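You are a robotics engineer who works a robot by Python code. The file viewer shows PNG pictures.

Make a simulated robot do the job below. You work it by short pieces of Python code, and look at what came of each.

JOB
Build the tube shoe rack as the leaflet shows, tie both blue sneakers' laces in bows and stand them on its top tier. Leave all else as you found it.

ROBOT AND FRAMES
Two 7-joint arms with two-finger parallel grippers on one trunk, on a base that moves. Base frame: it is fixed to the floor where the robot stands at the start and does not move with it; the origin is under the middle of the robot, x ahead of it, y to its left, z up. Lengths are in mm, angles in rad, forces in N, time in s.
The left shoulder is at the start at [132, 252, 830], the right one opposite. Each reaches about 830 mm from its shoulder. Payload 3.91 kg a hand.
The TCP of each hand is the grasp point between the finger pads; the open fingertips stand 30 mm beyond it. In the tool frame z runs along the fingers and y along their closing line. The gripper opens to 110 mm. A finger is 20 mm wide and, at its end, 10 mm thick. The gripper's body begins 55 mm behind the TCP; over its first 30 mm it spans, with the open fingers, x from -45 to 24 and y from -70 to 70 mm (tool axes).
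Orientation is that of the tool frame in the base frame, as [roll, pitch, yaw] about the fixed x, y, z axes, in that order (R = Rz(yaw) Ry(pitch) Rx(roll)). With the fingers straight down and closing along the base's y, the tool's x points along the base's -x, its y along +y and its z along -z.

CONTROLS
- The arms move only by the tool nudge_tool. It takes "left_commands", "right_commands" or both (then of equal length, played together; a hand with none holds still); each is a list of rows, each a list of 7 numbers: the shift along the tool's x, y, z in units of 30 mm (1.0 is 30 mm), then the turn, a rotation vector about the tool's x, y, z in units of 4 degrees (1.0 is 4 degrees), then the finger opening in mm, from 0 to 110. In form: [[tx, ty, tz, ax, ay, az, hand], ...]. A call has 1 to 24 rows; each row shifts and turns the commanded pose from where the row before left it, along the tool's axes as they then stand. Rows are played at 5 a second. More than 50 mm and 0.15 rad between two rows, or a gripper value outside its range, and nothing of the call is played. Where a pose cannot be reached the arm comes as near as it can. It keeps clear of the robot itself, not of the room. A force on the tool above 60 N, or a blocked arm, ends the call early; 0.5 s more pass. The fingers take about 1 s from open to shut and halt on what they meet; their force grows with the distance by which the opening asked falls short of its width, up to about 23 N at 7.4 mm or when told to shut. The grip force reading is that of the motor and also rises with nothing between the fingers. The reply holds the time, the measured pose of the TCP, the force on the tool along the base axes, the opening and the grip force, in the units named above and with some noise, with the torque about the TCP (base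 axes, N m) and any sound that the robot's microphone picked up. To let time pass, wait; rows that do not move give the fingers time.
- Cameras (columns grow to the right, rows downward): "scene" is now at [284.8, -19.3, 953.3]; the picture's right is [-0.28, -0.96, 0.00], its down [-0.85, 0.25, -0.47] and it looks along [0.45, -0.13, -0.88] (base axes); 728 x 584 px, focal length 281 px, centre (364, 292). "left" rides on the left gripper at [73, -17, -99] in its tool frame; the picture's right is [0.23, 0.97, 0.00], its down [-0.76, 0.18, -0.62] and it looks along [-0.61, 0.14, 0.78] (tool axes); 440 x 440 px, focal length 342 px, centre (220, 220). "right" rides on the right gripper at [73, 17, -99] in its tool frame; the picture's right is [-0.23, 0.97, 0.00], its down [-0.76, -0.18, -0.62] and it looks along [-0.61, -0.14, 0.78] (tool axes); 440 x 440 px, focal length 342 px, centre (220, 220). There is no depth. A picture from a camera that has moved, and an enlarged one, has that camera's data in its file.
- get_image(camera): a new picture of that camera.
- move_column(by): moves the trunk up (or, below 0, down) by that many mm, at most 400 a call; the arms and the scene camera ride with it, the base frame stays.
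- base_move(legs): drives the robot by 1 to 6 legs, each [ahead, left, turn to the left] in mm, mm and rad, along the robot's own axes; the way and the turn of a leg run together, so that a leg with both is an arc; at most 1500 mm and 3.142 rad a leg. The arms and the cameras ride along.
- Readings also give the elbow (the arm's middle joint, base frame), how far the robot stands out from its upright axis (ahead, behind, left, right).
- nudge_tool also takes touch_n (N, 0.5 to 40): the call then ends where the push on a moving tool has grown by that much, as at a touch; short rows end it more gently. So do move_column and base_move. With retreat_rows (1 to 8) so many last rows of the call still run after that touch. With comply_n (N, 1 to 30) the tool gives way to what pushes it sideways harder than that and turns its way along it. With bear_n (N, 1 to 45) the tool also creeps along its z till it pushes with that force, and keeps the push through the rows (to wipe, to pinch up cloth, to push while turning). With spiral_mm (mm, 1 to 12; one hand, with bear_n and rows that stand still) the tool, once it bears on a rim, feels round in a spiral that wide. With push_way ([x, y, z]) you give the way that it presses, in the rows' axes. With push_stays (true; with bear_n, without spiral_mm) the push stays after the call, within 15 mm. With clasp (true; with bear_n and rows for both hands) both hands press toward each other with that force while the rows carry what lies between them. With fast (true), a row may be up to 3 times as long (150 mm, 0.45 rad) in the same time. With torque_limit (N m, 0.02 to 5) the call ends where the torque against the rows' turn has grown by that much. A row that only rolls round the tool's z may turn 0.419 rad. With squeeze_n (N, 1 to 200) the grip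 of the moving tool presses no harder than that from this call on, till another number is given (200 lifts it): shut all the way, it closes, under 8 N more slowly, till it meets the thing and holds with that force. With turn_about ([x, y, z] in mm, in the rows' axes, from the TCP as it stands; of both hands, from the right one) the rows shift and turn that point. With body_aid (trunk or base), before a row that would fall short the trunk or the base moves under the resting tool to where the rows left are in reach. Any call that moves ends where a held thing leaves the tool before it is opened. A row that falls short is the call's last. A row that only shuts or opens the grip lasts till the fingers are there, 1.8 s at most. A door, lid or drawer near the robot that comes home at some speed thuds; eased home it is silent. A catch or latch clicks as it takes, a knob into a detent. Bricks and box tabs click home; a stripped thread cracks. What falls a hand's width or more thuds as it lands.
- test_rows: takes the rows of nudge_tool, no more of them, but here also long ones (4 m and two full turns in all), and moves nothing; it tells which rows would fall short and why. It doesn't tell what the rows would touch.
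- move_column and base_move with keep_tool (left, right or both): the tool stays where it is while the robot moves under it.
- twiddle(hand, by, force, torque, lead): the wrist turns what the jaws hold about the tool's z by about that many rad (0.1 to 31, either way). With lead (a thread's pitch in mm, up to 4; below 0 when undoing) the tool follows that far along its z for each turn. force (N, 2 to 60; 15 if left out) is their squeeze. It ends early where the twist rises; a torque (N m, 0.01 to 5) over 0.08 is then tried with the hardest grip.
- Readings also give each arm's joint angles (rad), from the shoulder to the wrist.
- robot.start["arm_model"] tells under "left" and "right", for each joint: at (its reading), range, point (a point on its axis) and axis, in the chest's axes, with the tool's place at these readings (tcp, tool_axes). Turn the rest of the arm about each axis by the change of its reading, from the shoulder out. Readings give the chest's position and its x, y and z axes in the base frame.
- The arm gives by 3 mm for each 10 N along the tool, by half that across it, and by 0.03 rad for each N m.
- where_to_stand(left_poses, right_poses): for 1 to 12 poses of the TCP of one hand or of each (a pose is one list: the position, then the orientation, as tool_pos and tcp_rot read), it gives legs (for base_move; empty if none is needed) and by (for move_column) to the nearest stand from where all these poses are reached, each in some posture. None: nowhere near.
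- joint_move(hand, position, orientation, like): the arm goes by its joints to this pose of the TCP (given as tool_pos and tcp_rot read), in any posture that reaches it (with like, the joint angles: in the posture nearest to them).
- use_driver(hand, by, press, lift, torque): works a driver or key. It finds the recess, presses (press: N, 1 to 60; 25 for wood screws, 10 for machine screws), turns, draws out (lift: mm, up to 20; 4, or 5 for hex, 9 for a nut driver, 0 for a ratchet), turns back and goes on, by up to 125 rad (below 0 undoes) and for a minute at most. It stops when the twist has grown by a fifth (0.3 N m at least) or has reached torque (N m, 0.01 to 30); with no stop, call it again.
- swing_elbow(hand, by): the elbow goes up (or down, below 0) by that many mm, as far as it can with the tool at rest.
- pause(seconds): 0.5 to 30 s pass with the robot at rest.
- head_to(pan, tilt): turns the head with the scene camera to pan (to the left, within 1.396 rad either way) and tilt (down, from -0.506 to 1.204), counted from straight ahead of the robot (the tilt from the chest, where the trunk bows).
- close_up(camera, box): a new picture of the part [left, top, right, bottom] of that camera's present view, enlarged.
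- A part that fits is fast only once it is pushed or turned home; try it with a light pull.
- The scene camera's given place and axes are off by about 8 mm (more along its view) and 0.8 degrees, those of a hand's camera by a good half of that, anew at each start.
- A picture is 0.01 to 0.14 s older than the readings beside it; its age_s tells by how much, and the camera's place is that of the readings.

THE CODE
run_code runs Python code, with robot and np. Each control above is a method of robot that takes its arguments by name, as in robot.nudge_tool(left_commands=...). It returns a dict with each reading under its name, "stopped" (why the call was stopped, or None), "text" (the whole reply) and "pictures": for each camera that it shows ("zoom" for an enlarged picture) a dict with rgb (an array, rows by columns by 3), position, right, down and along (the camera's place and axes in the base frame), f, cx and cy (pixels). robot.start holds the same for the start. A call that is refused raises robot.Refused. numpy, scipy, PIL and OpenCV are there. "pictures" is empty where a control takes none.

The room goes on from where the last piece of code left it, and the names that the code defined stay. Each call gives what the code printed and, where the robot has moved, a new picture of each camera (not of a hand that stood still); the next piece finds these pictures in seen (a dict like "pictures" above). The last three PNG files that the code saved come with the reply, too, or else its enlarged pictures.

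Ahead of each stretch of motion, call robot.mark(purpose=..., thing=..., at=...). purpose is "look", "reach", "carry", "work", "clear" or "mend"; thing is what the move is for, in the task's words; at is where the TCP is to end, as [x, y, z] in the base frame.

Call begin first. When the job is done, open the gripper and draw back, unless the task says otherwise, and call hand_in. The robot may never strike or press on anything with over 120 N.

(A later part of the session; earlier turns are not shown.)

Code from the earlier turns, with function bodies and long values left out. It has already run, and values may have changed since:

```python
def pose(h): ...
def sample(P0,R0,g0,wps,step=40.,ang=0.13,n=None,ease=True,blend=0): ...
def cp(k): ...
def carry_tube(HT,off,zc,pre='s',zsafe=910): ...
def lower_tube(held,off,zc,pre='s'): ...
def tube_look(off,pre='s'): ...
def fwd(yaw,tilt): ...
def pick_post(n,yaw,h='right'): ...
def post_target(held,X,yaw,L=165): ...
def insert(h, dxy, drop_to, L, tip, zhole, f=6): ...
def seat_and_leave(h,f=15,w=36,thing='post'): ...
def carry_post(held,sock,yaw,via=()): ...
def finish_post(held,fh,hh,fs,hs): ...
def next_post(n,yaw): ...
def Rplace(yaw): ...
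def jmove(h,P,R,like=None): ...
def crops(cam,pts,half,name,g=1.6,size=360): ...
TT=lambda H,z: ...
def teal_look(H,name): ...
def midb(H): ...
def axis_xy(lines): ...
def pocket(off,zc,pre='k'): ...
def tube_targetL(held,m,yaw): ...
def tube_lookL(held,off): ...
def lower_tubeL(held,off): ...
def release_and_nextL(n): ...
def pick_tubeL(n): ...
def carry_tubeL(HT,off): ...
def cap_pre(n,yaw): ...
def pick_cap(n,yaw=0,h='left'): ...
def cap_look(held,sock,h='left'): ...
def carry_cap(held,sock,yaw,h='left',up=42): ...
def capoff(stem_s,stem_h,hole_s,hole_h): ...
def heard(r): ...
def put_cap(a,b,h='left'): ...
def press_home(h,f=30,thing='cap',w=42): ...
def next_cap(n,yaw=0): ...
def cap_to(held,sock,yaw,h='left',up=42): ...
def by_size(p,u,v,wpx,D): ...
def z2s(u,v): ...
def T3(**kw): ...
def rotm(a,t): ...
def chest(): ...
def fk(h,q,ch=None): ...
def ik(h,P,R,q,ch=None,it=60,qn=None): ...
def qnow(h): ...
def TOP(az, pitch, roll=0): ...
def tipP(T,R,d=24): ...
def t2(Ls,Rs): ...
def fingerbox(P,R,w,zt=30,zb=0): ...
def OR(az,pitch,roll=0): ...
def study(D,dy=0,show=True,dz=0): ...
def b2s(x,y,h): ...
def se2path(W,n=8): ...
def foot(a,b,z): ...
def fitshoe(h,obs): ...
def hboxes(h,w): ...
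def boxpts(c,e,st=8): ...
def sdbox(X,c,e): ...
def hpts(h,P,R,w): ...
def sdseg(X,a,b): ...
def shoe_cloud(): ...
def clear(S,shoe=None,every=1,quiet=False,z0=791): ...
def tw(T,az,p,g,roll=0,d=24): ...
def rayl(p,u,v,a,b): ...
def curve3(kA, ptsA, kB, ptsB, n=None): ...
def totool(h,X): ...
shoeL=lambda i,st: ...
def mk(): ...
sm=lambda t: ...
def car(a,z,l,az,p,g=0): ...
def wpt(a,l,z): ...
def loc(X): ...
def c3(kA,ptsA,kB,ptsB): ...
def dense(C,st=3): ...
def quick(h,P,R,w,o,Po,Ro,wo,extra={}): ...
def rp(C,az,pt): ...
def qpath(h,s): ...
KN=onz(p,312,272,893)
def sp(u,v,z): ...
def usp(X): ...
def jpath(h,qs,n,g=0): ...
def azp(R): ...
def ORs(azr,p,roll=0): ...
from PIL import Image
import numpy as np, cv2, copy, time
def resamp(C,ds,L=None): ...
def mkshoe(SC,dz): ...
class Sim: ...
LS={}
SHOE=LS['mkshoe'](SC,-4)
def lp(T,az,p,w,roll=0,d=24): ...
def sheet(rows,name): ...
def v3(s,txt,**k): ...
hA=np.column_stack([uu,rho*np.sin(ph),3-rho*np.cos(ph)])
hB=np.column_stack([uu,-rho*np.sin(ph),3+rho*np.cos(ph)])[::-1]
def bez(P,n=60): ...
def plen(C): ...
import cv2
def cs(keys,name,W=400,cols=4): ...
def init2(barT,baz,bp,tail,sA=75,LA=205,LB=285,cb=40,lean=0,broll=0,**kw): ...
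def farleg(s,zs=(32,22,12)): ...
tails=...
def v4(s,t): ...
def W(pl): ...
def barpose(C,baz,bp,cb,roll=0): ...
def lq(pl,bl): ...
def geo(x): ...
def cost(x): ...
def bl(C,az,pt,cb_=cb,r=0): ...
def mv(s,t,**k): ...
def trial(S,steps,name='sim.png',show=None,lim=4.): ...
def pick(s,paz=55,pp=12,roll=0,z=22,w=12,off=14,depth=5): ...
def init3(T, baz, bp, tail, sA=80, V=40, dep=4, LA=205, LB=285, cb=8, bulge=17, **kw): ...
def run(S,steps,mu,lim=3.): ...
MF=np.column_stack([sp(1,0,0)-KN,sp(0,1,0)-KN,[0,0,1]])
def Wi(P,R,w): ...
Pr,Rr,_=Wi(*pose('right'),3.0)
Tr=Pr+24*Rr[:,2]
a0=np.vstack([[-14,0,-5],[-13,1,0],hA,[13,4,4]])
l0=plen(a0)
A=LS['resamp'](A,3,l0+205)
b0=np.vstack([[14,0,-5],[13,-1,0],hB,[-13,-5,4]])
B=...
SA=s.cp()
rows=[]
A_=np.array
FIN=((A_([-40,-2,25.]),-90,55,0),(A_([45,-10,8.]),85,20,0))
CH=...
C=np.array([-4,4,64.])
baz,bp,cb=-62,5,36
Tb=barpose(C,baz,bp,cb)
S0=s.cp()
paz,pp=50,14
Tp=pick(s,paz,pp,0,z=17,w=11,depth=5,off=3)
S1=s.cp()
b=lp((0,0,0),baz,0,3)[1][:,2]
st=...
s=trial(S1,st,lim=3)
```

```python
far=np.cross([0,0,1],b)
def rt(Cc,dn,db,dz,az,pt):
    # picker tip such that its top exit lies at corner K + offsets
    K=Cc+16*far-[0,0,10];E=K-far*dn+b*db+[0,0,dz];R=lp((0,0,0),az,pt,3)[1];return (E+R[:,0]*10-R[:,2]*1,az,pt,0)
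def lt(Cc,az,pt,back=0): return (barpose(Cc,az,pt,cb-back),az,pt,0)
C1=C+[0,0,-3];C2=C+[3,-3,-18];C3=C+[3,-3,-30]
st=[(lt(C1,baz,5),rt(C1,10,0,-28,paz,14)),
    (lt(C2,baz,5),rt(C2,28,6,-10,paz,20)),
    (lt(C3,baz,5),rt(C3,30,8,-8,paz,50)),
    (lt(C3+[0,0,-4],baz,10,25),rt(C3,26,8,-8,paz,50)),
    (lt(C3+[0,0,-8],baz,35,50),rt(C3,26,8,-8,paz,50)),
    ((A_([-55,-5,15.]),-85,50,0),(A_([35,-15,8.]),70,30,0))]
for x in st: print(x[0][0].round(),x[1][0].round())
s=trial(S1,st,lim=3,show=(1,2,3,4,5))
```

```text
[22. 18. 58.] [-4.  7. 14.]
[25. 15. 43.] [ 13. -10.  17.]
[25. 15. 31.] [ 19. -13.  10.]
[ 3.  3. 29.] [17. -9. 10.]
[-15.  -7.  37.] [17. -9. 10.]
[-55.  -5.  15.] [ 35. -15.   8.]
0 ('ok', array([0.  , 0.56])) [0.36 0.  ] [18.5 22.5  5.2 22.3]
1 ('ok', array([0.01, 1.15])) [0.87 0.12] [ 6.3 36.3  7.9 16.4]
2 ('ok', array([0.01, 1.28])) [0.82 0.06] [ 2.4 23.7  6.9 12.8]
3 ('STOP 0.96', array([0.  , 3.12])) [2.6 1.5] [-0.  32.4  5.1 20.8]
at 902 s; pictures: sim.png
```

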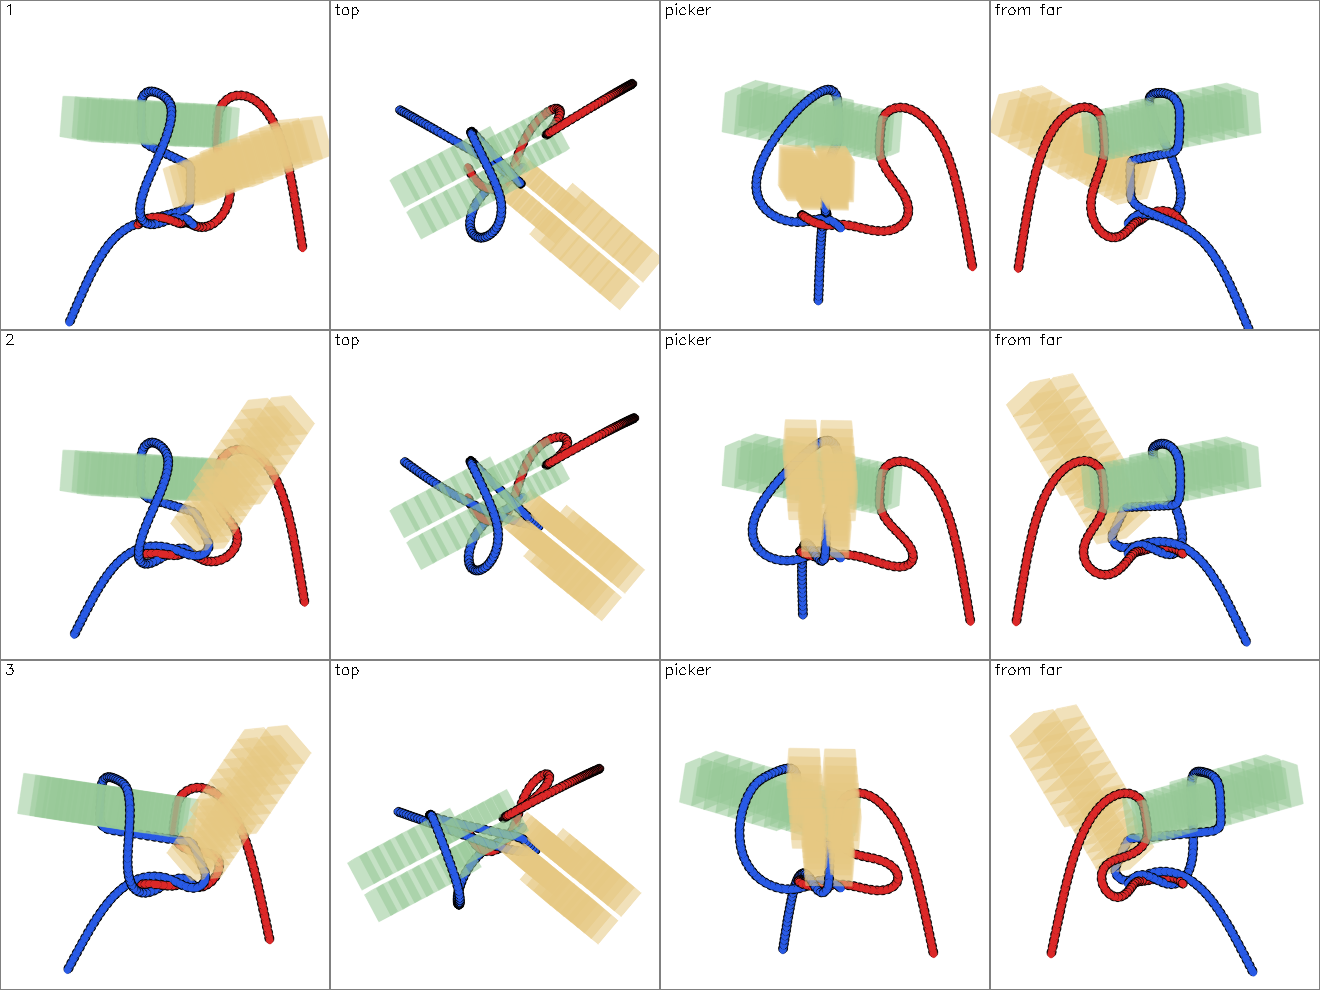

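```python
p=lp((0,0,0),paz,pp,3)[1][:,2];l=-np.cross([0,0,1],p);l/=np.linalg.norm(l)
st=[((Tb+[-4,4,-17],baz,15,0),(Tp-p*8-[0,0,2],paz,10,0)),
    ((Tb+[-8,2,-20],baz,55,0),(Tp-p*12-[0,0,3],paz,10,15)),
    ((Tb+[-8,2,-18],baz,88,0),(Tp-p*16-[0,0,4],paz,10,25)),
    ((Tb+[-2,2,2],baz,80,0),(Tp-p*20-[0,0,5],paz,10,10)),
    ((Tb+[-4,2,2],baz,70,0),(Tp-p*55-[0,0,14],paz,10,0)),
    ((A_([-45,0,25.]),-85,60,0),(A_([40,-15,8.]),70,20,0))]
s=trial(S1,st,lim=3,show=(0,1,2,3,4,5))
```

```text
0 ('ok', array([0.01, 0.03])) [0.03 0.01] [ 0.8  8.4  7.9 38.6]
1 ('ok', array([0.04, 0.61])) [0.27 0.08] [ 0.3 20.6  8.3 33.9]
2 ('ok', array([0.03, 0.98])) [0.49 0.13] [ 6.5 36.7  9.6 39.9]
3 ('STOP 0.63', array([0.05, 3.03])) [2.67 0.98] [18.  50.  11.7 51.6]
at 902 s; pictures: sim.png
```

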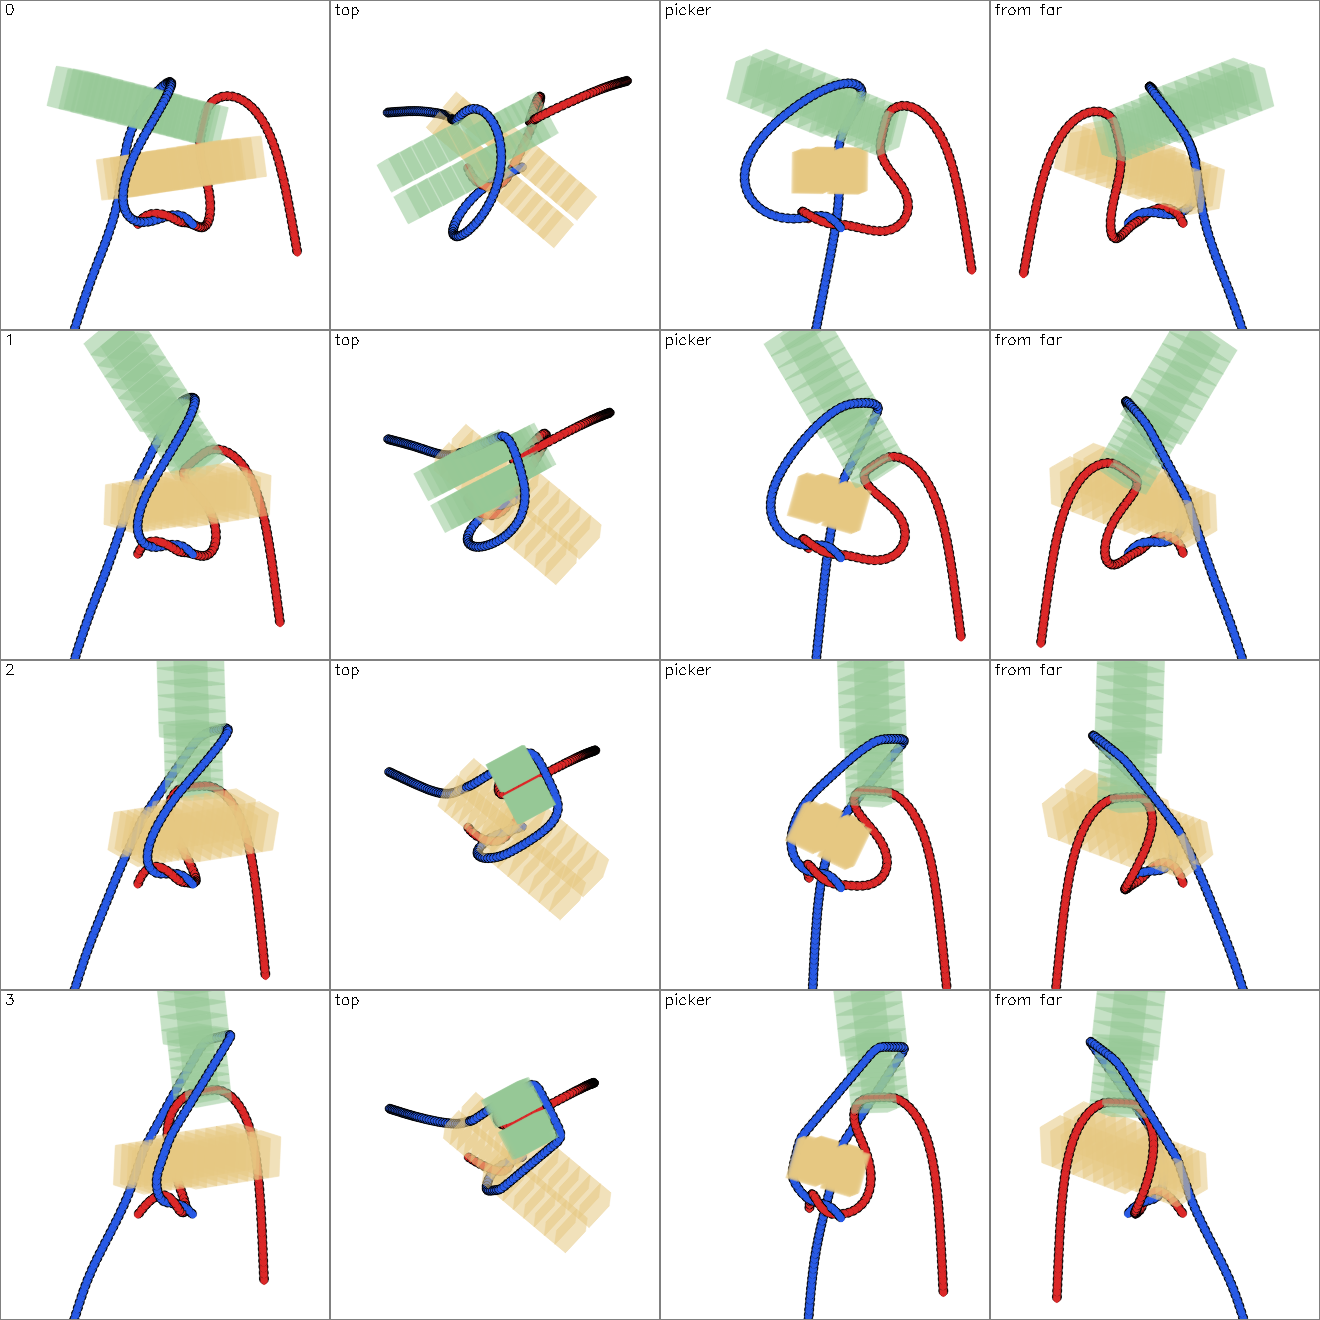

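```python
def toolpose(k):
    p_=cp(k);sg=-1 if k[-1]=='l' else 1
    Ct=np.column_stack([[-.23*sg,.97,0],[-.76,-.18*sg,-.62],[-.61,-.14*sg,.78]]);U,_,Vt=np.linalg.svd(Ct);Ct=U@Vt
    R=np.column_stack([p_['right'],p_['down'],p_['along']])@Ct.T;return np.array(p_['position'])-R@np.array([73,17*sg,-99]),R
print(toolpose('r0l')[0],pose('left')[0])
for t in ['p1','p2','p3','p4','p5','p6','p7','p8','p9']:
    (Pl,Rl),(Pr,Rr)=toolpose(t+'l'),toolpose(t+'r');Ll=Wi(Pl,Rl,0);Lr=Wi(Pr,Rr,0)
    print(t,'L tip',(Ll[0]+24*Ll[1][:,2]).round(),np.round(azp(Rl)),'R tip',(Lr[0]+24*Lr[1][:,2]).round(),np.round(azp(Rr)),'Ltip in R',((Pl+24*Rl[:,2]-Pr)@Rr).round())
ims=[cv2.resize(np.ascontiguousarray(cp(k)['rgb']),(w_,600),interpolation=cv2.INTER_CUBIC) for k,w_ in (('p7z',748),('p7r',600))]
ims2=[cv2.resize(np.ascontiguousarray(cp(k)['rgb']),(w_,600),interpolation=cv2.INTER_CUBIC) for k,w_ in (('p8z',748),('p8r',600))]
Image.fromarray(np.vstack([np.hstack(ims),np.hstack(ims2)])).save('a.png')
```

```text
[ 771.16  488.93 1012.96] [ 772.77  484.29 1014.2 ]
p1 L tip [  2.  70. 135.] [-102   74    0] R tip [-41.   9. 107.] [65 10  0] Ltip in R [-20. -60. -24.]
p2 L tip [ 3. 62. 84.] [-102   78    0] R tip [-41.   9. 107.] [65 10  0] Ltip in R [ 31. -52. -15.]
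p3 L tip [-30. -59. 107.] [-42  18   0] R tip [-41.   9. 108.] [65 10  0] Ltip in R [ 2. 68. 14.]
p4 L tip [-16.  17.  62.] [-42  16  19] R tip [-41.   9. 107.] [65 10  0] Ltip in R [49. -8.  7.]
p5 L tip [-7. 43. 55.] [-42  16  19] R tip [-41.   9. 107.] [65 10  0] Ltip in R [ 58. -34.  -0.]
p6 L tip [-7. 43. 55.] [-42  16  19] R tip [-41.   9. 107.] [65 10  0] Ltip in R [ 58. -34.  -0.]
p7 L tip [-25. -30.  61.] [-60  20   5] R tip [ 3. -8. 86.] [67 20  1] Ltip in R [14. 20. 59.]
p8 L tip [-4. -3. 27.] [-76  26   0] R tip [25.  3. 52.] [64 62  0] Ltip in R [-14.   6.  60.]
p9 L tip [-57.   5.  41.] [-84  28   0] R tip [75. -0. 68.] [62 48  0] Ltip in R [-80.  -1. 133.]
at 902 s; pictures: a.png
```

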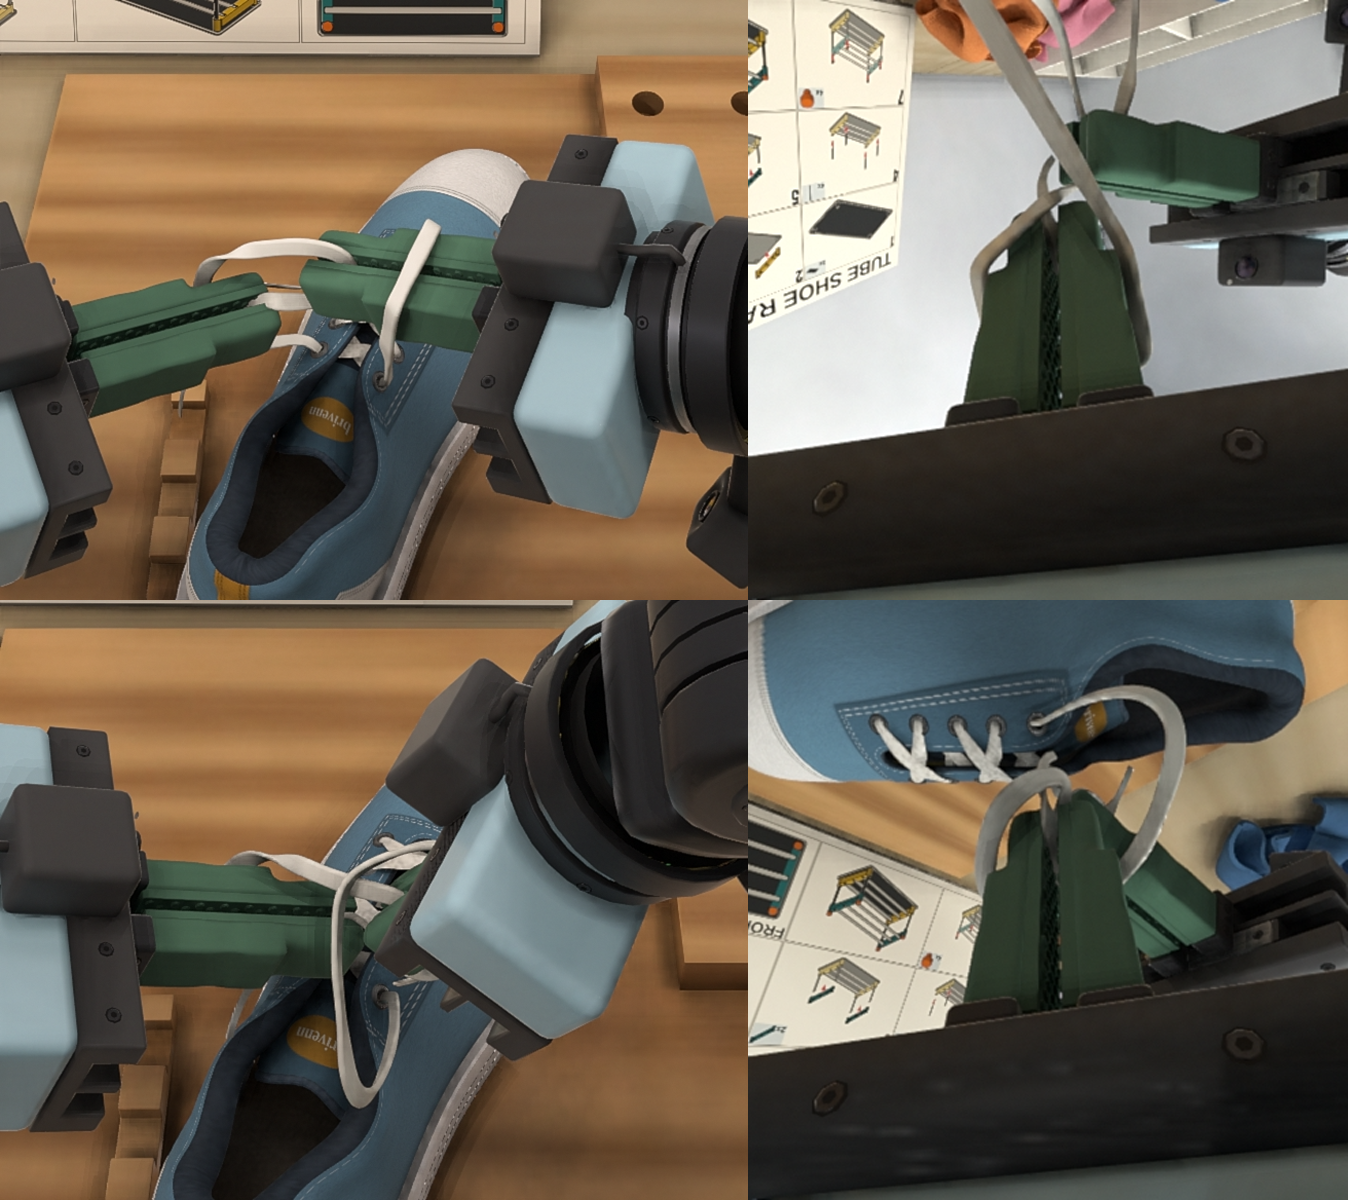

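```python
def init4(T,baz,bp,br,tail,sA=98,dep=5,LA=205,LB=285,cb=16,bulge=17,**kw):
    P,R,w=lp(T,baz,bp,3.0,br);T=np.array(T,float);x,z=R[:,0],R[:,2];E=T+z*(6-dep)
    a0=np.vstack([[-14,0,-5],[-13,1,0],hA,[13,4,4]]);l0=plen(a0)
    for k in np.arange(3,90,1.):
        c=bez([a0[-1],a0[-1]+np.array([.45,.85,-.15])*k,E+x*(10+k),E+x*10])
        if plen(c)+10>=sA: break
    c2=bez([E-x*10,E-x*35,E-x*42+z*8-[0,0,15],E-x*42+z*25-[0,0,45]])
    A=LS['resamp'](np.vstack([a0,c[1:],c2]),3,l0+LA)
    C=T-z*(cb-6);nn=np.cross(z,[0,0,1]);nn/=np.linalg.norm(nn);up=np.cross(nn,z);C=C+up*3
    b0=np.vstack([[14,0,-5],[13,-1,0],hB,[-13,-5,4]])
    c=np.vstack([b0,bez([b0[-1],b0[-1]+[-2,-6,6],C+nn*bulge-[0,0,22],C+nn*bulge])[1:],bez([C+nn*bulge,C+nn*bulge+up*20,C-nn*19+up*20,C-nn*20])[1:],bez([C-nn*20,C-nn*21-[0,0,30]]+tail)[1:]])
    B=LS['resamp'](c,3,plen(b0)+LB)
    for X in (A,B): X[:,2]=np.maximum(X[:,2],-100)
    kw.setdefault('EI',35000.)
    s=LS['Sim']([A,B],SHOE,**kw);s.l0=l0;s.hand['left']=(P,R,3.0);s.h0=dict(s.hand);s.grab('left');return s
def v4(s,t,az=90,el=15): return [s.view(0,5,txt=t,sc=2,W=330),s.view(0,89,txt='top',sc=2,W=330),s.view(az,el,txt='picker',sc=2,W=330),s.view(180,10,txt='from far',sc=2,W=330)]
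rows=[];SS={}
for nm,(T,baz,bp,br,sA) in {'a':([2,0,44],-90,15,90,100),'b':([2,0,46],-90,15,60,95),'c':([2,-6,44],-85,25,80,100)}.items():
    s=init4(T,baz,bp,br,tails['left'],sA=sA,mu=2.);s.relax(110);SS[nm]=(s,np.array(T,float),baz,bp,br);print(nm,farleg(s,(28,18,8)));rows.append(v4(s,nm))
sheet(rows,'sim.png')
```

```text
a [(124, [-11.0, 24.0, 25.0]), (133, [-14.0, 25.0, 17.0]), (145, [-18.0, 25.0, 6.0])]
b [(124, [-11.0, 23.0, 27.0]), (136, [-15.0, 24.0, 16.0]), (145, [-18.0, 24.0, 8.0])]
c [(127, [-9.0, 18.0, 26.0]), (139, [-13.0, 20.0, 15.0]), (148, [-17.0, 20.0, 7.0])]
at 902 s; pictures: sim.png
```

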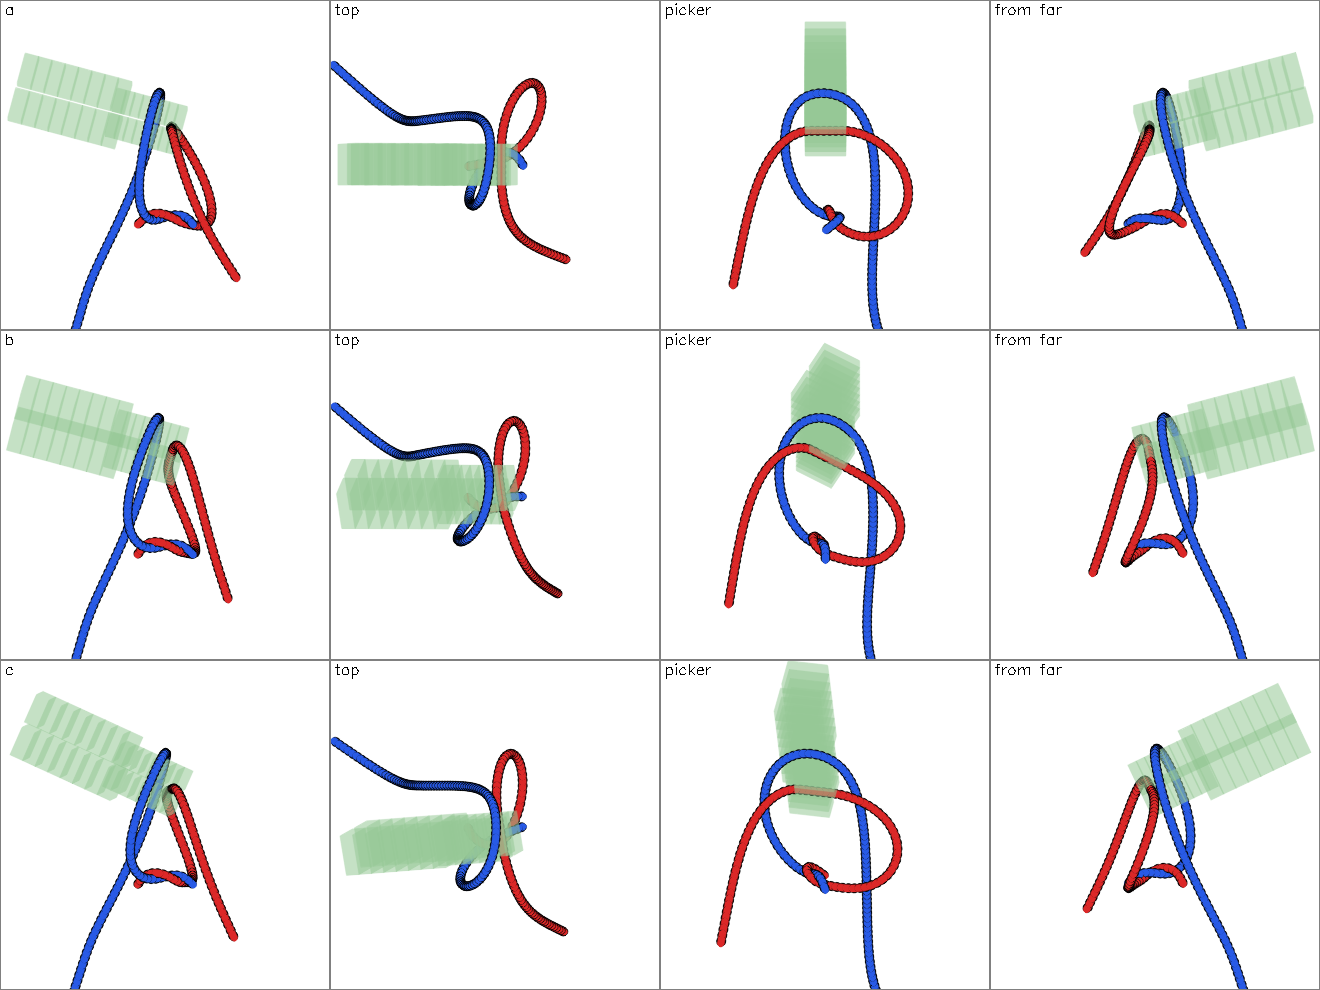

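```python
Tb=A_([0,0,39.]);baz,bp,br=-88,18,95
s=init4(Tb,baz,bp,br,tails['left'],sA=100,mu=2.,cb=15);s.relax(110);S0=s.cp();print(farleg(s,(28,14)))
paz,pp=76,12
Tp=pick(s,paz,pp,0,z=14,w=9,depth=4,off=3);S1=s.cp();print(np.round(lq(s.hand['right'],s.hand['left']),1))
sheet([v4(S0,'draped',76,12),v4(S1,'picked',76,12)],'a.png')
p=lp((0,0,0),paz,pp,3)[1][:,2]
st=[((Tb+[0,0,-2],baz,30,br),(Tp-p*18-[0,3,2],paz,pp,0)),
    ((Tb+[-2,0,-6],baz,55,br),(Tp-p*38-[0,3,6],paz,pp,0)),
    ((Tb+[-22,0,-12],baz,75,br),(Tp-p*42-[0,3,8],paz,pp,0)),
    ((A_([-50,0,18.]),baz,75,br-45),(A_([45,5,8.]),85,12,0))]
s=trial(S1,st,lim=3)
```

```text
[(115, [-9.0, 24.0, 26.0]), (130, [-15.0, 26.0, 13.0])]
pick ('ok', array([0.  , 0.02])) ('ok', array([0.01, 0.01])) ('ok', array([0.06, 0.  ])) ('ok', array([0.04, 0.  ])) [-13.  25.  14.] [118 121 124 127 130 133 136]
[-1.4 62.   9.4 28.5]
0 ('ok', array([0.  , 0.01])) [0. 0.] [-1.  79.7  9.2 26.3]
1 ('ok', array([0.65, 0.14])) [0.51 0.44] [ 9.2 94.   8.1 23.8]
2 ('ok', array([1.5 , 0.16])) [0.95 0.83] [25.3 81.1  7.8 23.8]
3 ('STOP 0.16', array([3.08, 0.09])) [1.91 1.86] [33.  86.3  7.6 23.5]
at 902 s; pictures: a.png, sim.png
```

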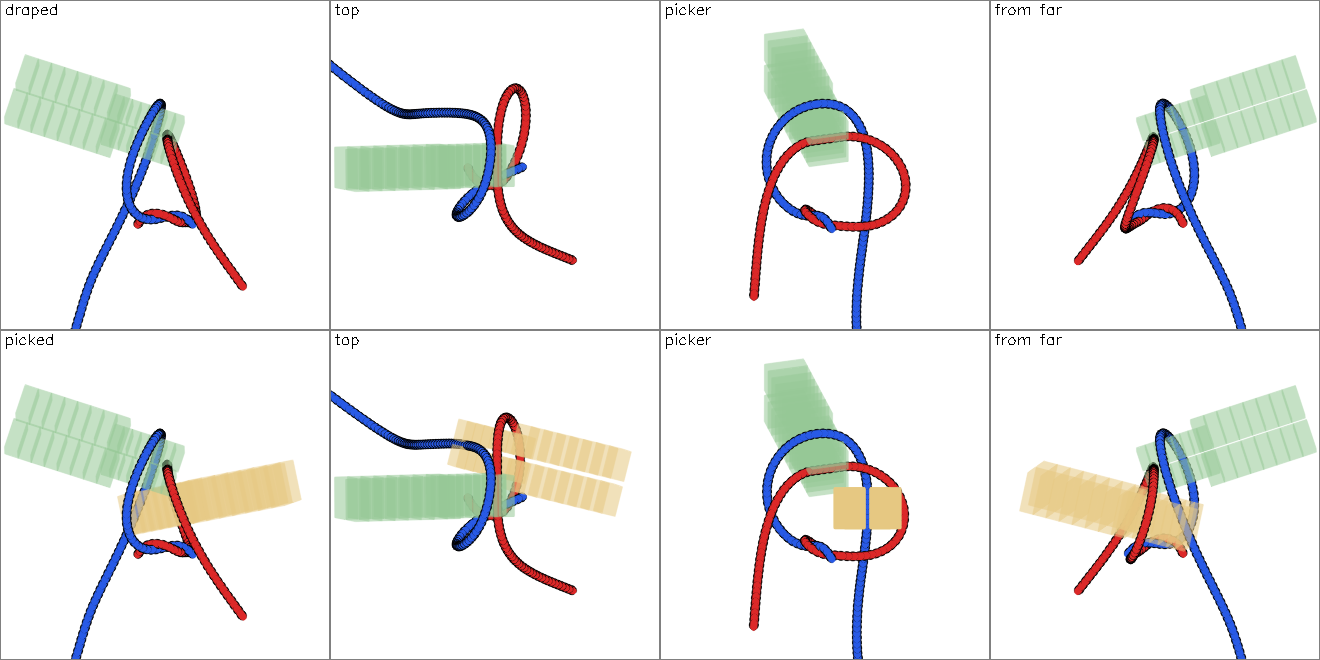

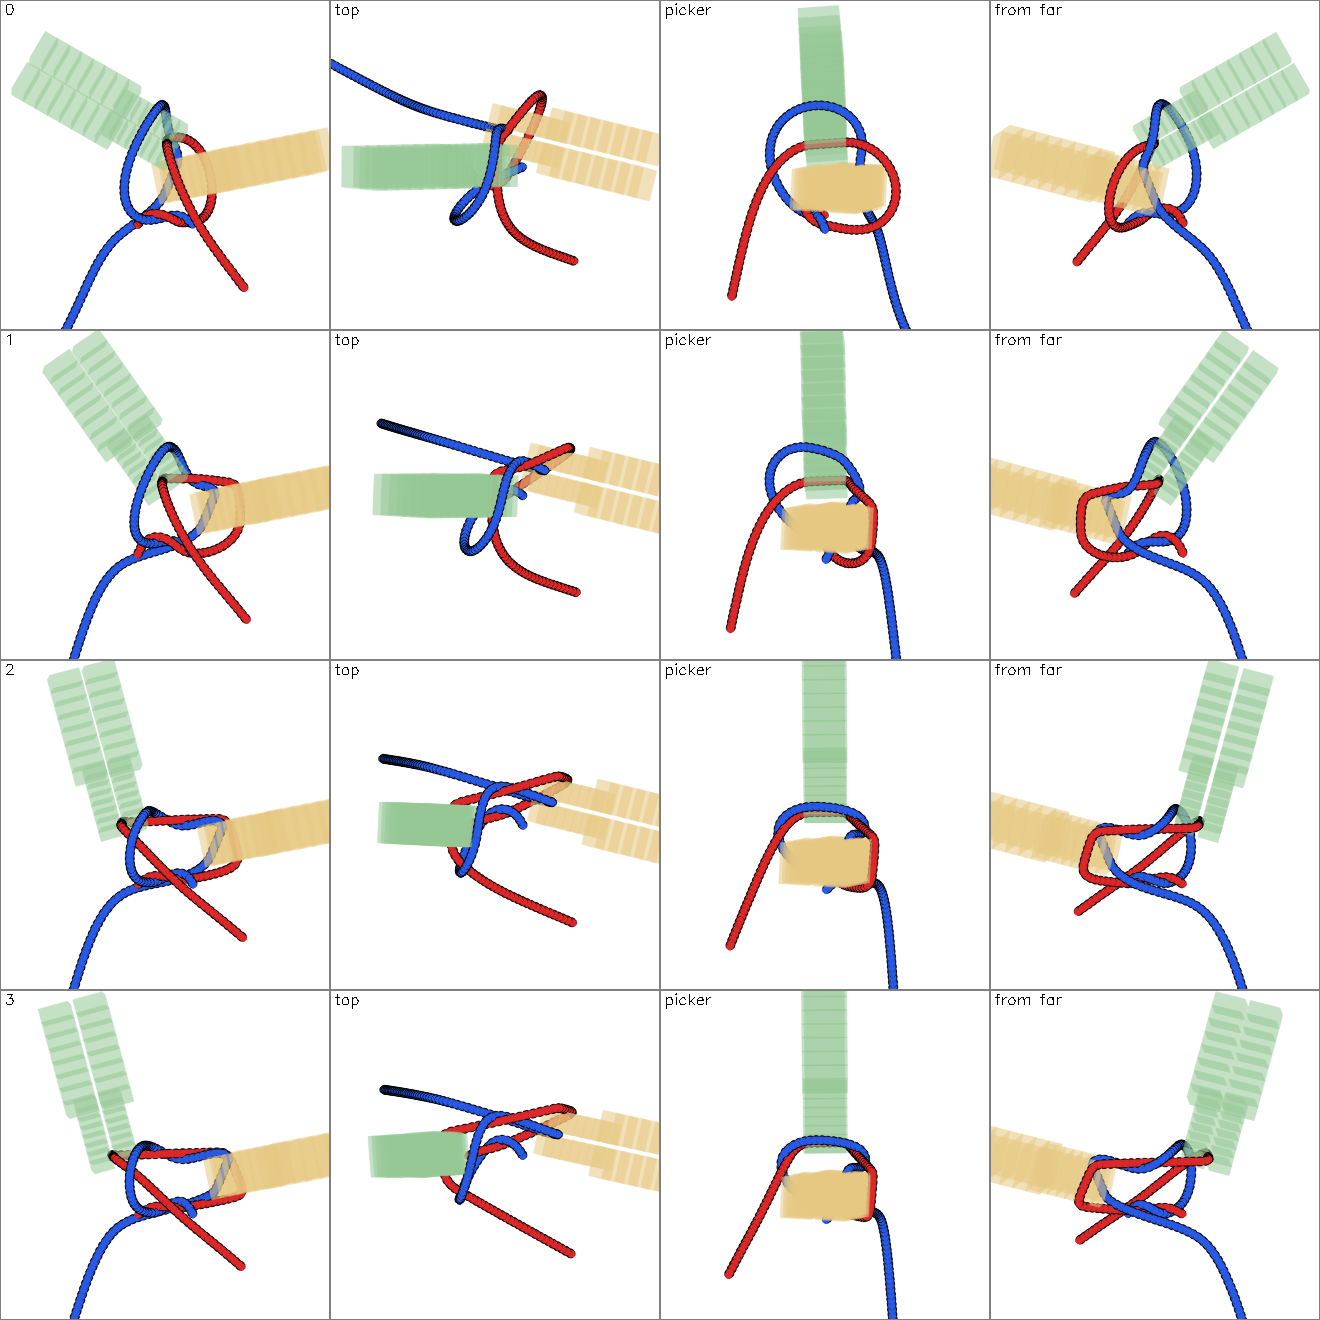

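```python
st=[((Tb+[0,4,2],baz,30,br),(A_([2,14,10.]),80,pp,0)),
    ((Tb+[2,12,-2],baz,55,br),(A_([22,-4,9.]),90,20,0)),
    ((Tb+[-16,14,-10],baz,75,br),(A_([30,-14,8.]),100,30,0)),
    ((A_([-45,6,18.]),baz,75,br-45),(A_([50,-10,8.]),90,20,0)),
    ((A_([-62,0,10.]),baz,75,0),(A_([85,-3,8.]),90,10,0))]
s=trial(S1,st,lim=3)
```

```text
0 ('ok', array([0.  , 0.22])) [0.1 0. ] [ 7.7 83.5  1.9 29.9]
1 ('STOP 0.74', array([0.21, 3.04])) [3.12 1.78] [14.  98.4  1.1 27.8]
at 902 s; pictures: sim.png
```

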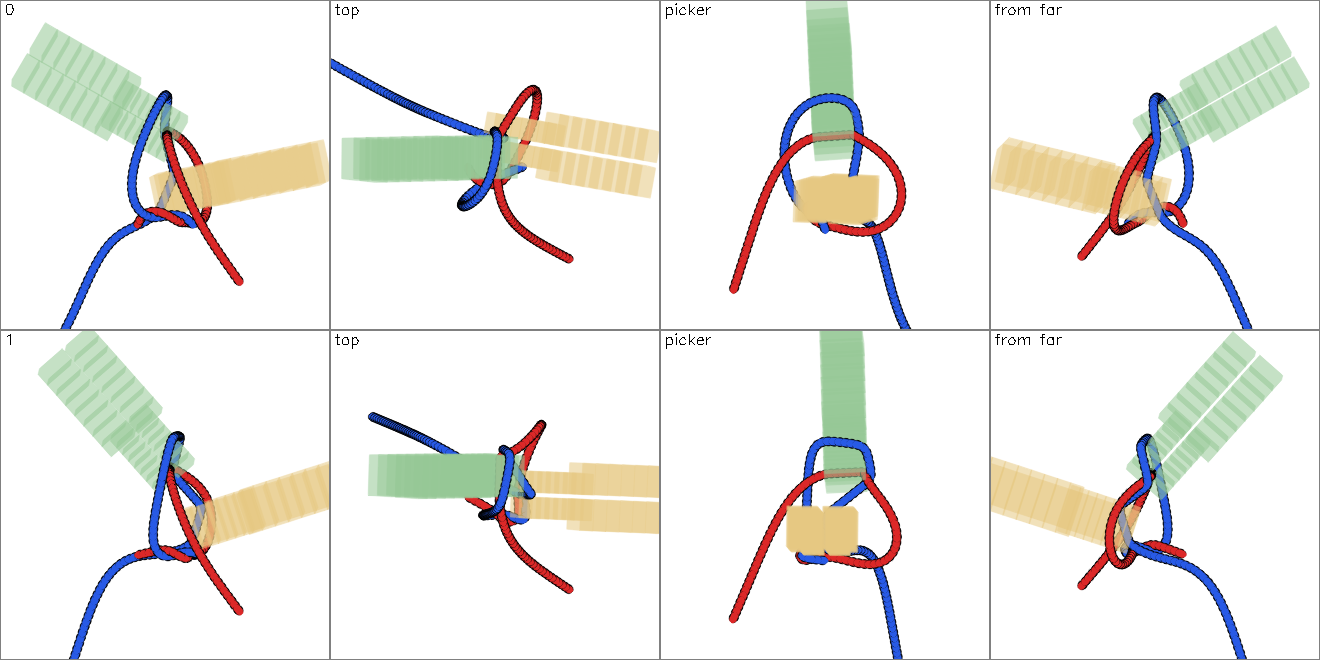

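```python
st=[((Tb+[-2,0,-2],baz,40,br),(A_([4,19,11.]),80,pp,0)),
    ((Tb+[-14,0,-8],baz,78,br),(A_([12,17,10.]),85,15,0)),
    ((Tb+[-20,6,-2],baz,85,br),(A_([14,8,10.]),90,25,0)),
    ((Tb+[-18,16,-4],baz,80,br),(A_([22,-14,10.]),100,45,0)),
    ((A_([-40,14,22.]),baz,75,br-45),(A_([48,-18,8.]),95,35,0)),
    ((A_([-62,0,10.]),baz,75,0),(A_([85,-3,8.]),90,10,0))]
s=trial(S1,st,lim=3,show=(1,2,3,4,5))
```

```text
0 ('ok', array([0.01, 0.01])) [0.01 0.  ] [ 5.2 87.6  4.3 26.6]
1 ('ok', array([0.69, 0.06])) [0.4  0.42] [10.3 62.4  2.7 26.1]
2 ('ok', array([0.64, 0.05])) [0.15 0.12] [19.6 43.3  0.9 33.5]
3 ('ok', array([0.06, 0.03])) [0.03 0.09] [25.3 20.6  3.6 31.6]
4 ('ok', array([0.03, 0.04])) [0.07 0.06] [64.4 92.3 22.  25.3]
5 ('ok', array([0.11, 0.1 ])) [0.23 0.01] [128.1 145.6  52.2  30.1]
at 902 s; pictures: sim.png
```

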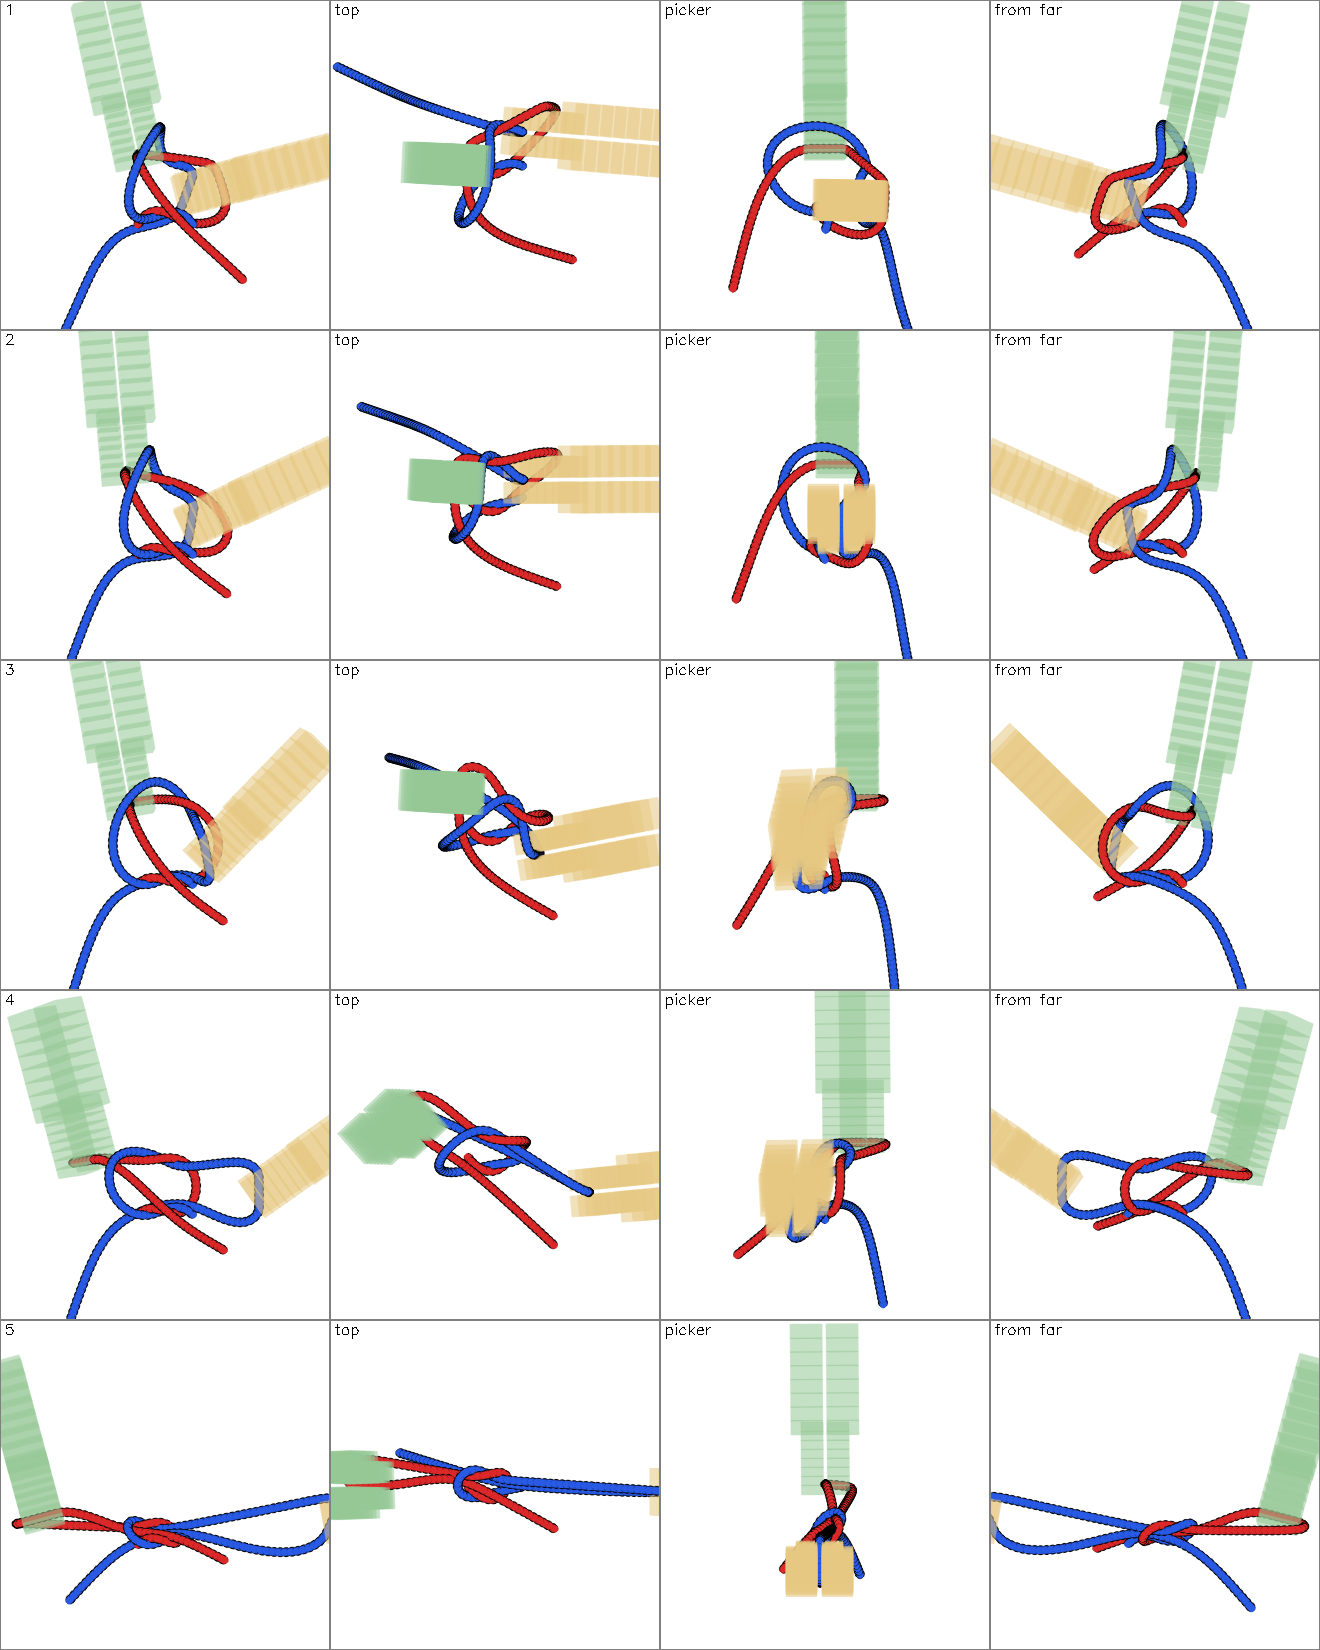

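```python
def wl(T,az,p,w,roll=0,d=24): return W(lp(T,az,p,w,roll,d))
Lw=[wl([88,26,40],-74,68,10),wl([30,25,75],-85,40,0,30),wl([0,0,40],-88,28,0,95),wl([-14,0,31],-88,78,0,95),wl([-18,16,35],-88,80,0,95),wl([-62,0,10],-88,75,0,0)]
Rw=[wl([135,40,58],106,68,0),wl([127,-81,-92],30,88,14),wl([-5,-80,170],60,70,0),wl([-7,60,190],110,70,0),wl([-60,60,0],145,72,0),wl([60,15,35],80,25,3),wl([-13,25,14],78,12,3),wl([22,-14,10],100,45,0),wl([85,-3,8],90,10,0)]
for h,ws in(('left',Lw),('right',Rw)):
    q=qnow(h);P0,R0=pose(h)
    for w_ in ws:
        sq=sample(P0,R0,0,[w_]);mn=9
        for P,R,g in sq: q,e,ps=ik(h,P,R,q,it=30);mn=min(mn,abs(q[5]))
        print(h,q.round(2),'e',np.round(e,1),'elbow',ps[3].round(),'min|q6|',round(mn,2));P0,R0=w_[0],w_[1]
```

```text
left [ 1.79  0.2  -1.99  1.65  1.75 -0.8  -0.4 ] e 0.0 elbow [ 659.  608. 1253.] min|q6| 0.79
left [ 1.46  0.52 -1.59  1.53  2.15 -0.95 -1.76] e 0.5 elbow [ 619.  705. 1164.] min|q6| 0.76
left [ 0.91  0.44 -0.88  1.4   1.86 -1.39 -3.  ] e 9.9 elbow [ 550.  690. 1033.] min|q6| 0.95
left [ 1.23  0.39 -1.24  1.68  1.26 -1.57 -2.47] e 0.6 elbow [ 609.  669. 1102.] min|q6| 1.38
left [ 1.26  0.35 -1.25  1.61  1.25 -1.59 -2.49] e 0.0 elbow [ 617.  656. 1109.] min|q6| 1.59
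left [ 1.08  0.44 -1.05  1.61  1.2  -1.62 -1.01] e 0.0 elbow [ 582.  685. 1068.] min|q6| 1.6
right [ 1.87  0.74 -2.04  2.05  1.51 -0.8  -0.1 ] e 0.2 elbow [ 592. -140. 1269.] min|q6| 0.65
right [ 1.42  0.32 -2.01  1.95  1.02 -1.22  1.74] e 0.2 elbow [ 631.  -17. 1135.] min|q6| 0.8
right [ 1.88  0.16 -1.65  2.03  1.33 -1.37  1.32] e 0.4 elbow [ 658.   42. 1294.] min|q6| 1.24
right [ 1.81  0.37 -1.55  1.6   1.71 -1.27 -0.24] e 0.5 elbow [ 648.  -29. 1271.] min|q6| 1.22
right [ 1.49  0.04 -1.65  0.99  1.7  -1.23 -1.18] e 0.0 elbow [ 650.   82. 1165.] min|q6| 1.22
right [ 0.7   0.78 -1.17  2.12  0.32 -0.51  0.51] e 0.0 elbow [ 467. -150. 1034.] min|q6| 0.51
right [ 0.56  0.5  -1.05  1.82  0.08 -0.25  0.51] e 0.0 elbow [456. -75. 974.] min|q6| 0.25
right [ 1.38  0.61 -1.76  1.95  0.95 -0.55  0.25] e 0.0 elbow [ 596. -103. 1141.] min|q6| 0.29
right [ 0.64  0.85 -1.26  1.94  0.37  0.09  0.33] e 0.0 elbow [ 444. -168. 1039.] min|q6| 0.02
at 902 s; pictures: none, as the robot has not moved
```

```python
def nullscan(h,P,R,q0,j=2,vals=None):
    out=[]
    for v in vals:
        q=q0.copy();q[j]=v
        for _ in range(6):
            q,e,ps=ik(h,P,R,q,it=25);d=v-q[j]
            if abs(d)<.02: break
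            q[j]=v+d*.8
        out.append((q.round(2).tolist(),round(float(e),1),int(ps[3][2])))
    return out
for az,pt,rl in((-88,28,95),(-75,28,90),(-88,40,90),(-75,20,80)):
    P,R,_=wl([0,0,40],az,pt,0,rl);print(az,pt,rl)
    for o in nullscan('left',P,R,A_([.9,.44,-.88,1.4,1.8,-1.39,-2.8]),vals=[-1.7,-1.3,-.9,-.5,-.1]): print('  ',o)
```

```text
-88 28 95
   ([1.0, 0.5, -2.22, 1.4, 1.99, -1.29, -3.0], 17.8, 1056)
   ([0.96, 0.47, -1.57, 1.4, 1.93, -1.34, -3.0], 13.4, 1044)
   ([0.87, 0.41, -0.98, 1.4, 1.8, -1.44, -3.0], 7.1, 1023)
   ([0.74, 0.25, -0.51, 1.4, 1.56, -1.65, -3.0], 2.3, 989)
   ([0.67, 0.08, 0.02, 1.4, 1.33, -1.86, -3.0], 7.4, 972)
-75 28 90
   ([1.25, 0.68, -1.84, 1.6, 2.3, -0.79, -3.0], 0.8, 1120)
   ([1.09, 0.66, -1.28, 1.6, 2.1, -0.9, -2.89], 0.0, 1085)
   ([0.84, 0.55, -0.89, 1.6, 1.81, -1.13, -2.78], 0.4, 1029)
   ([0.64, 0.34, -0.51, 1.6, 1.53, -1.43, -2.75], 0.4, 976)
   ([0.53, 0.0, -0.11, 1.6, 1.18, -1.8, -2.83], 0.4, 948)
-88 40 90
   ([1.46, 0.57, -1.69, 1.51, 2.25, -0.96, -3.0], 0.3, 1163)
   ([1.19, 0.55, -1.29, 1.51, 1.94, -1.17, -2.86], 0.0, 1100)
   ([0.96, 0.45, -0.91, 1.51, 1.67, -1.41, -2.8], 0.0, 1043)
   ([0.76, 0.23, -0.52, 1.51, 1.37, -1.72, -2.81], 0.0, 991)
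   ([0.66, -0.04, -0.04, 1.51, 1.01, -2.01, -2.94], 1.0, 970)
-75 20 80
   ([1.15, 0.67, -1.91, 1.53, 2.44, -0.84, -3.0], 0.9, 1097)
   ([1.05, 0.66, -1.29, 1.53, 2.31, -0.9, -2.93], 0.4, 1077)
   ([0.8, 0.55, -0.89, 1.53, 1.98, -1.11, -2.77], 0.0, 1022)
   ([0.62, 0.35, -0.52, 1.53, 1.68, -1.38, -2.69], 0.0, 975)
   ([0.51, 0.04, -0.12, 1.53, 1.33, -1.73, -2.71], 0.0, 946)
at 902 s; pictures: none, as the robot has not moved
```

```python
def sA_(s,h,k=0): return ((np.array(s.att[h][0])-s.off[k])*3-s.l0).round()[[0,-1]] if h in s.att else None
s=SA.cp();s.mu=2.
print(s.move(right=lp([140,42,56],106,68,3),dmax=1.5,its=5));s.relax(20)
k=int((100+s.l0)/3);T=s.x[k].copy();print(T,(s.x[k+1]-s.x[k-1])/6)
s.hand['left']=lp(T+[-12,-3,35],-74,68,14);s.move(left=lp(T+[.4,0,-1]*A_(-1.),-74,68,14),dmax=1.5,its=4);s.move(left=lp(T+[.4,0,-1]*A_(-1.),-74,68,3));print(sA_(s,'left'))
s.move(right=lp([140,42,56],106,68,16));s.move(right=lp([165,45,100],106,68,16),dmax=2,its=4);del s.hand['right']
print(s.move(left=lp([28,22,72],-76,35,3,25),dmax=1.5,its=5));s.relax(20)
k=s.off[1]+int((215+s.l0)/3);print(s.x[k],(s.x[k+1]-s.x[k-1])/6);T=s.x[k].copy();T[2]=-96
t=s.x[k+1]-s.x[k-1];azb=np.degrees(np.arctan2(t[0],-t[1]));print(azb)
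s.hand['right']=lp(T+[0,0,10],azb,90,14);s.move(right=lp(T,azb,90,14),dmax=2);s.move(right=lp(T,azb,90,3));print(sA_(s,'right',1))
SB=s.cp();rows=[v4(s,'wait')]
print(s.move(right=lp([40,-110,90],50,75,3),dmax=2,its=5))
print(s.move(right=lp([-22,-75,175],70,70,3),left=lp([22,14,62],-76,33,3,45),dmax=2,its=5))
Tb=A_([2,0,40.]);baz,bp,br=-76,32,86
print(s.move(right=lp([-12,-55,190],80,70,3),left=lp(Tb,baz,bp,3,br),dmax=1.5,its=5));s.relax(15);rows.append(v4(s,'lifted'));SC_=s.cp()
print(s.move(right=lp([-14,45,188],105,70,3),dmax=2,its=5))
print(s.move(right=lp([-30,115,95],130,70,3),dmax=2,its=5));rows.append(v4(s,'over'))
print(s.move(right=lp([-65,62,-5],145,72,3),dmax=2,its=5))
s.move(right=lp([-65,62,-5],145,72,20));s.move(right=lp([-50,90,60],140,70,20),dmax=2,its=5);del s.hand['right'];s.relax(50);rows.append(v4(s,'released'));print(farleg(s,(28,14)))
S0=s.cp();sheet(rows,'sim.png')
```

```text
('ok', array([0., 0.]))
[97.83 31.46 27.91] [0.53 0.11 0.84]
[ 88. 109.]
('ok', array([0., 0.]))
[ 118.89  -75.74 -102.35] [ 0.74 -0.67 -0.  ]
47.905315215186306
[205. 223.]
('ok', array([0. , 0.1]))
('ok', array([0.  , 0.01]))
('ok', array([0.  , 0.01]))
('ok', array([0.1 , 5.21]))
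('STOP 0.43', array([0.05, 6.19]))
('STOP 0.01', array([0.04, 6.12]))
Traceback (most recent call last):
  File "code256", line 20, in <module>
    s.move(right=lp([-65,62,-5],145,72,20));s.move(right=lp([-50,90,60],140,70,20),dmax=2,its=5);del s.hand['right'];s.relax(50);rows.append(v4(s,'released'));print(farleg(s,(28,14)))
                                                                                                                     ~~~~~~~^^^^
KeyError: 'right'
at 902 s; pictures: none, as the robot has not moved
```

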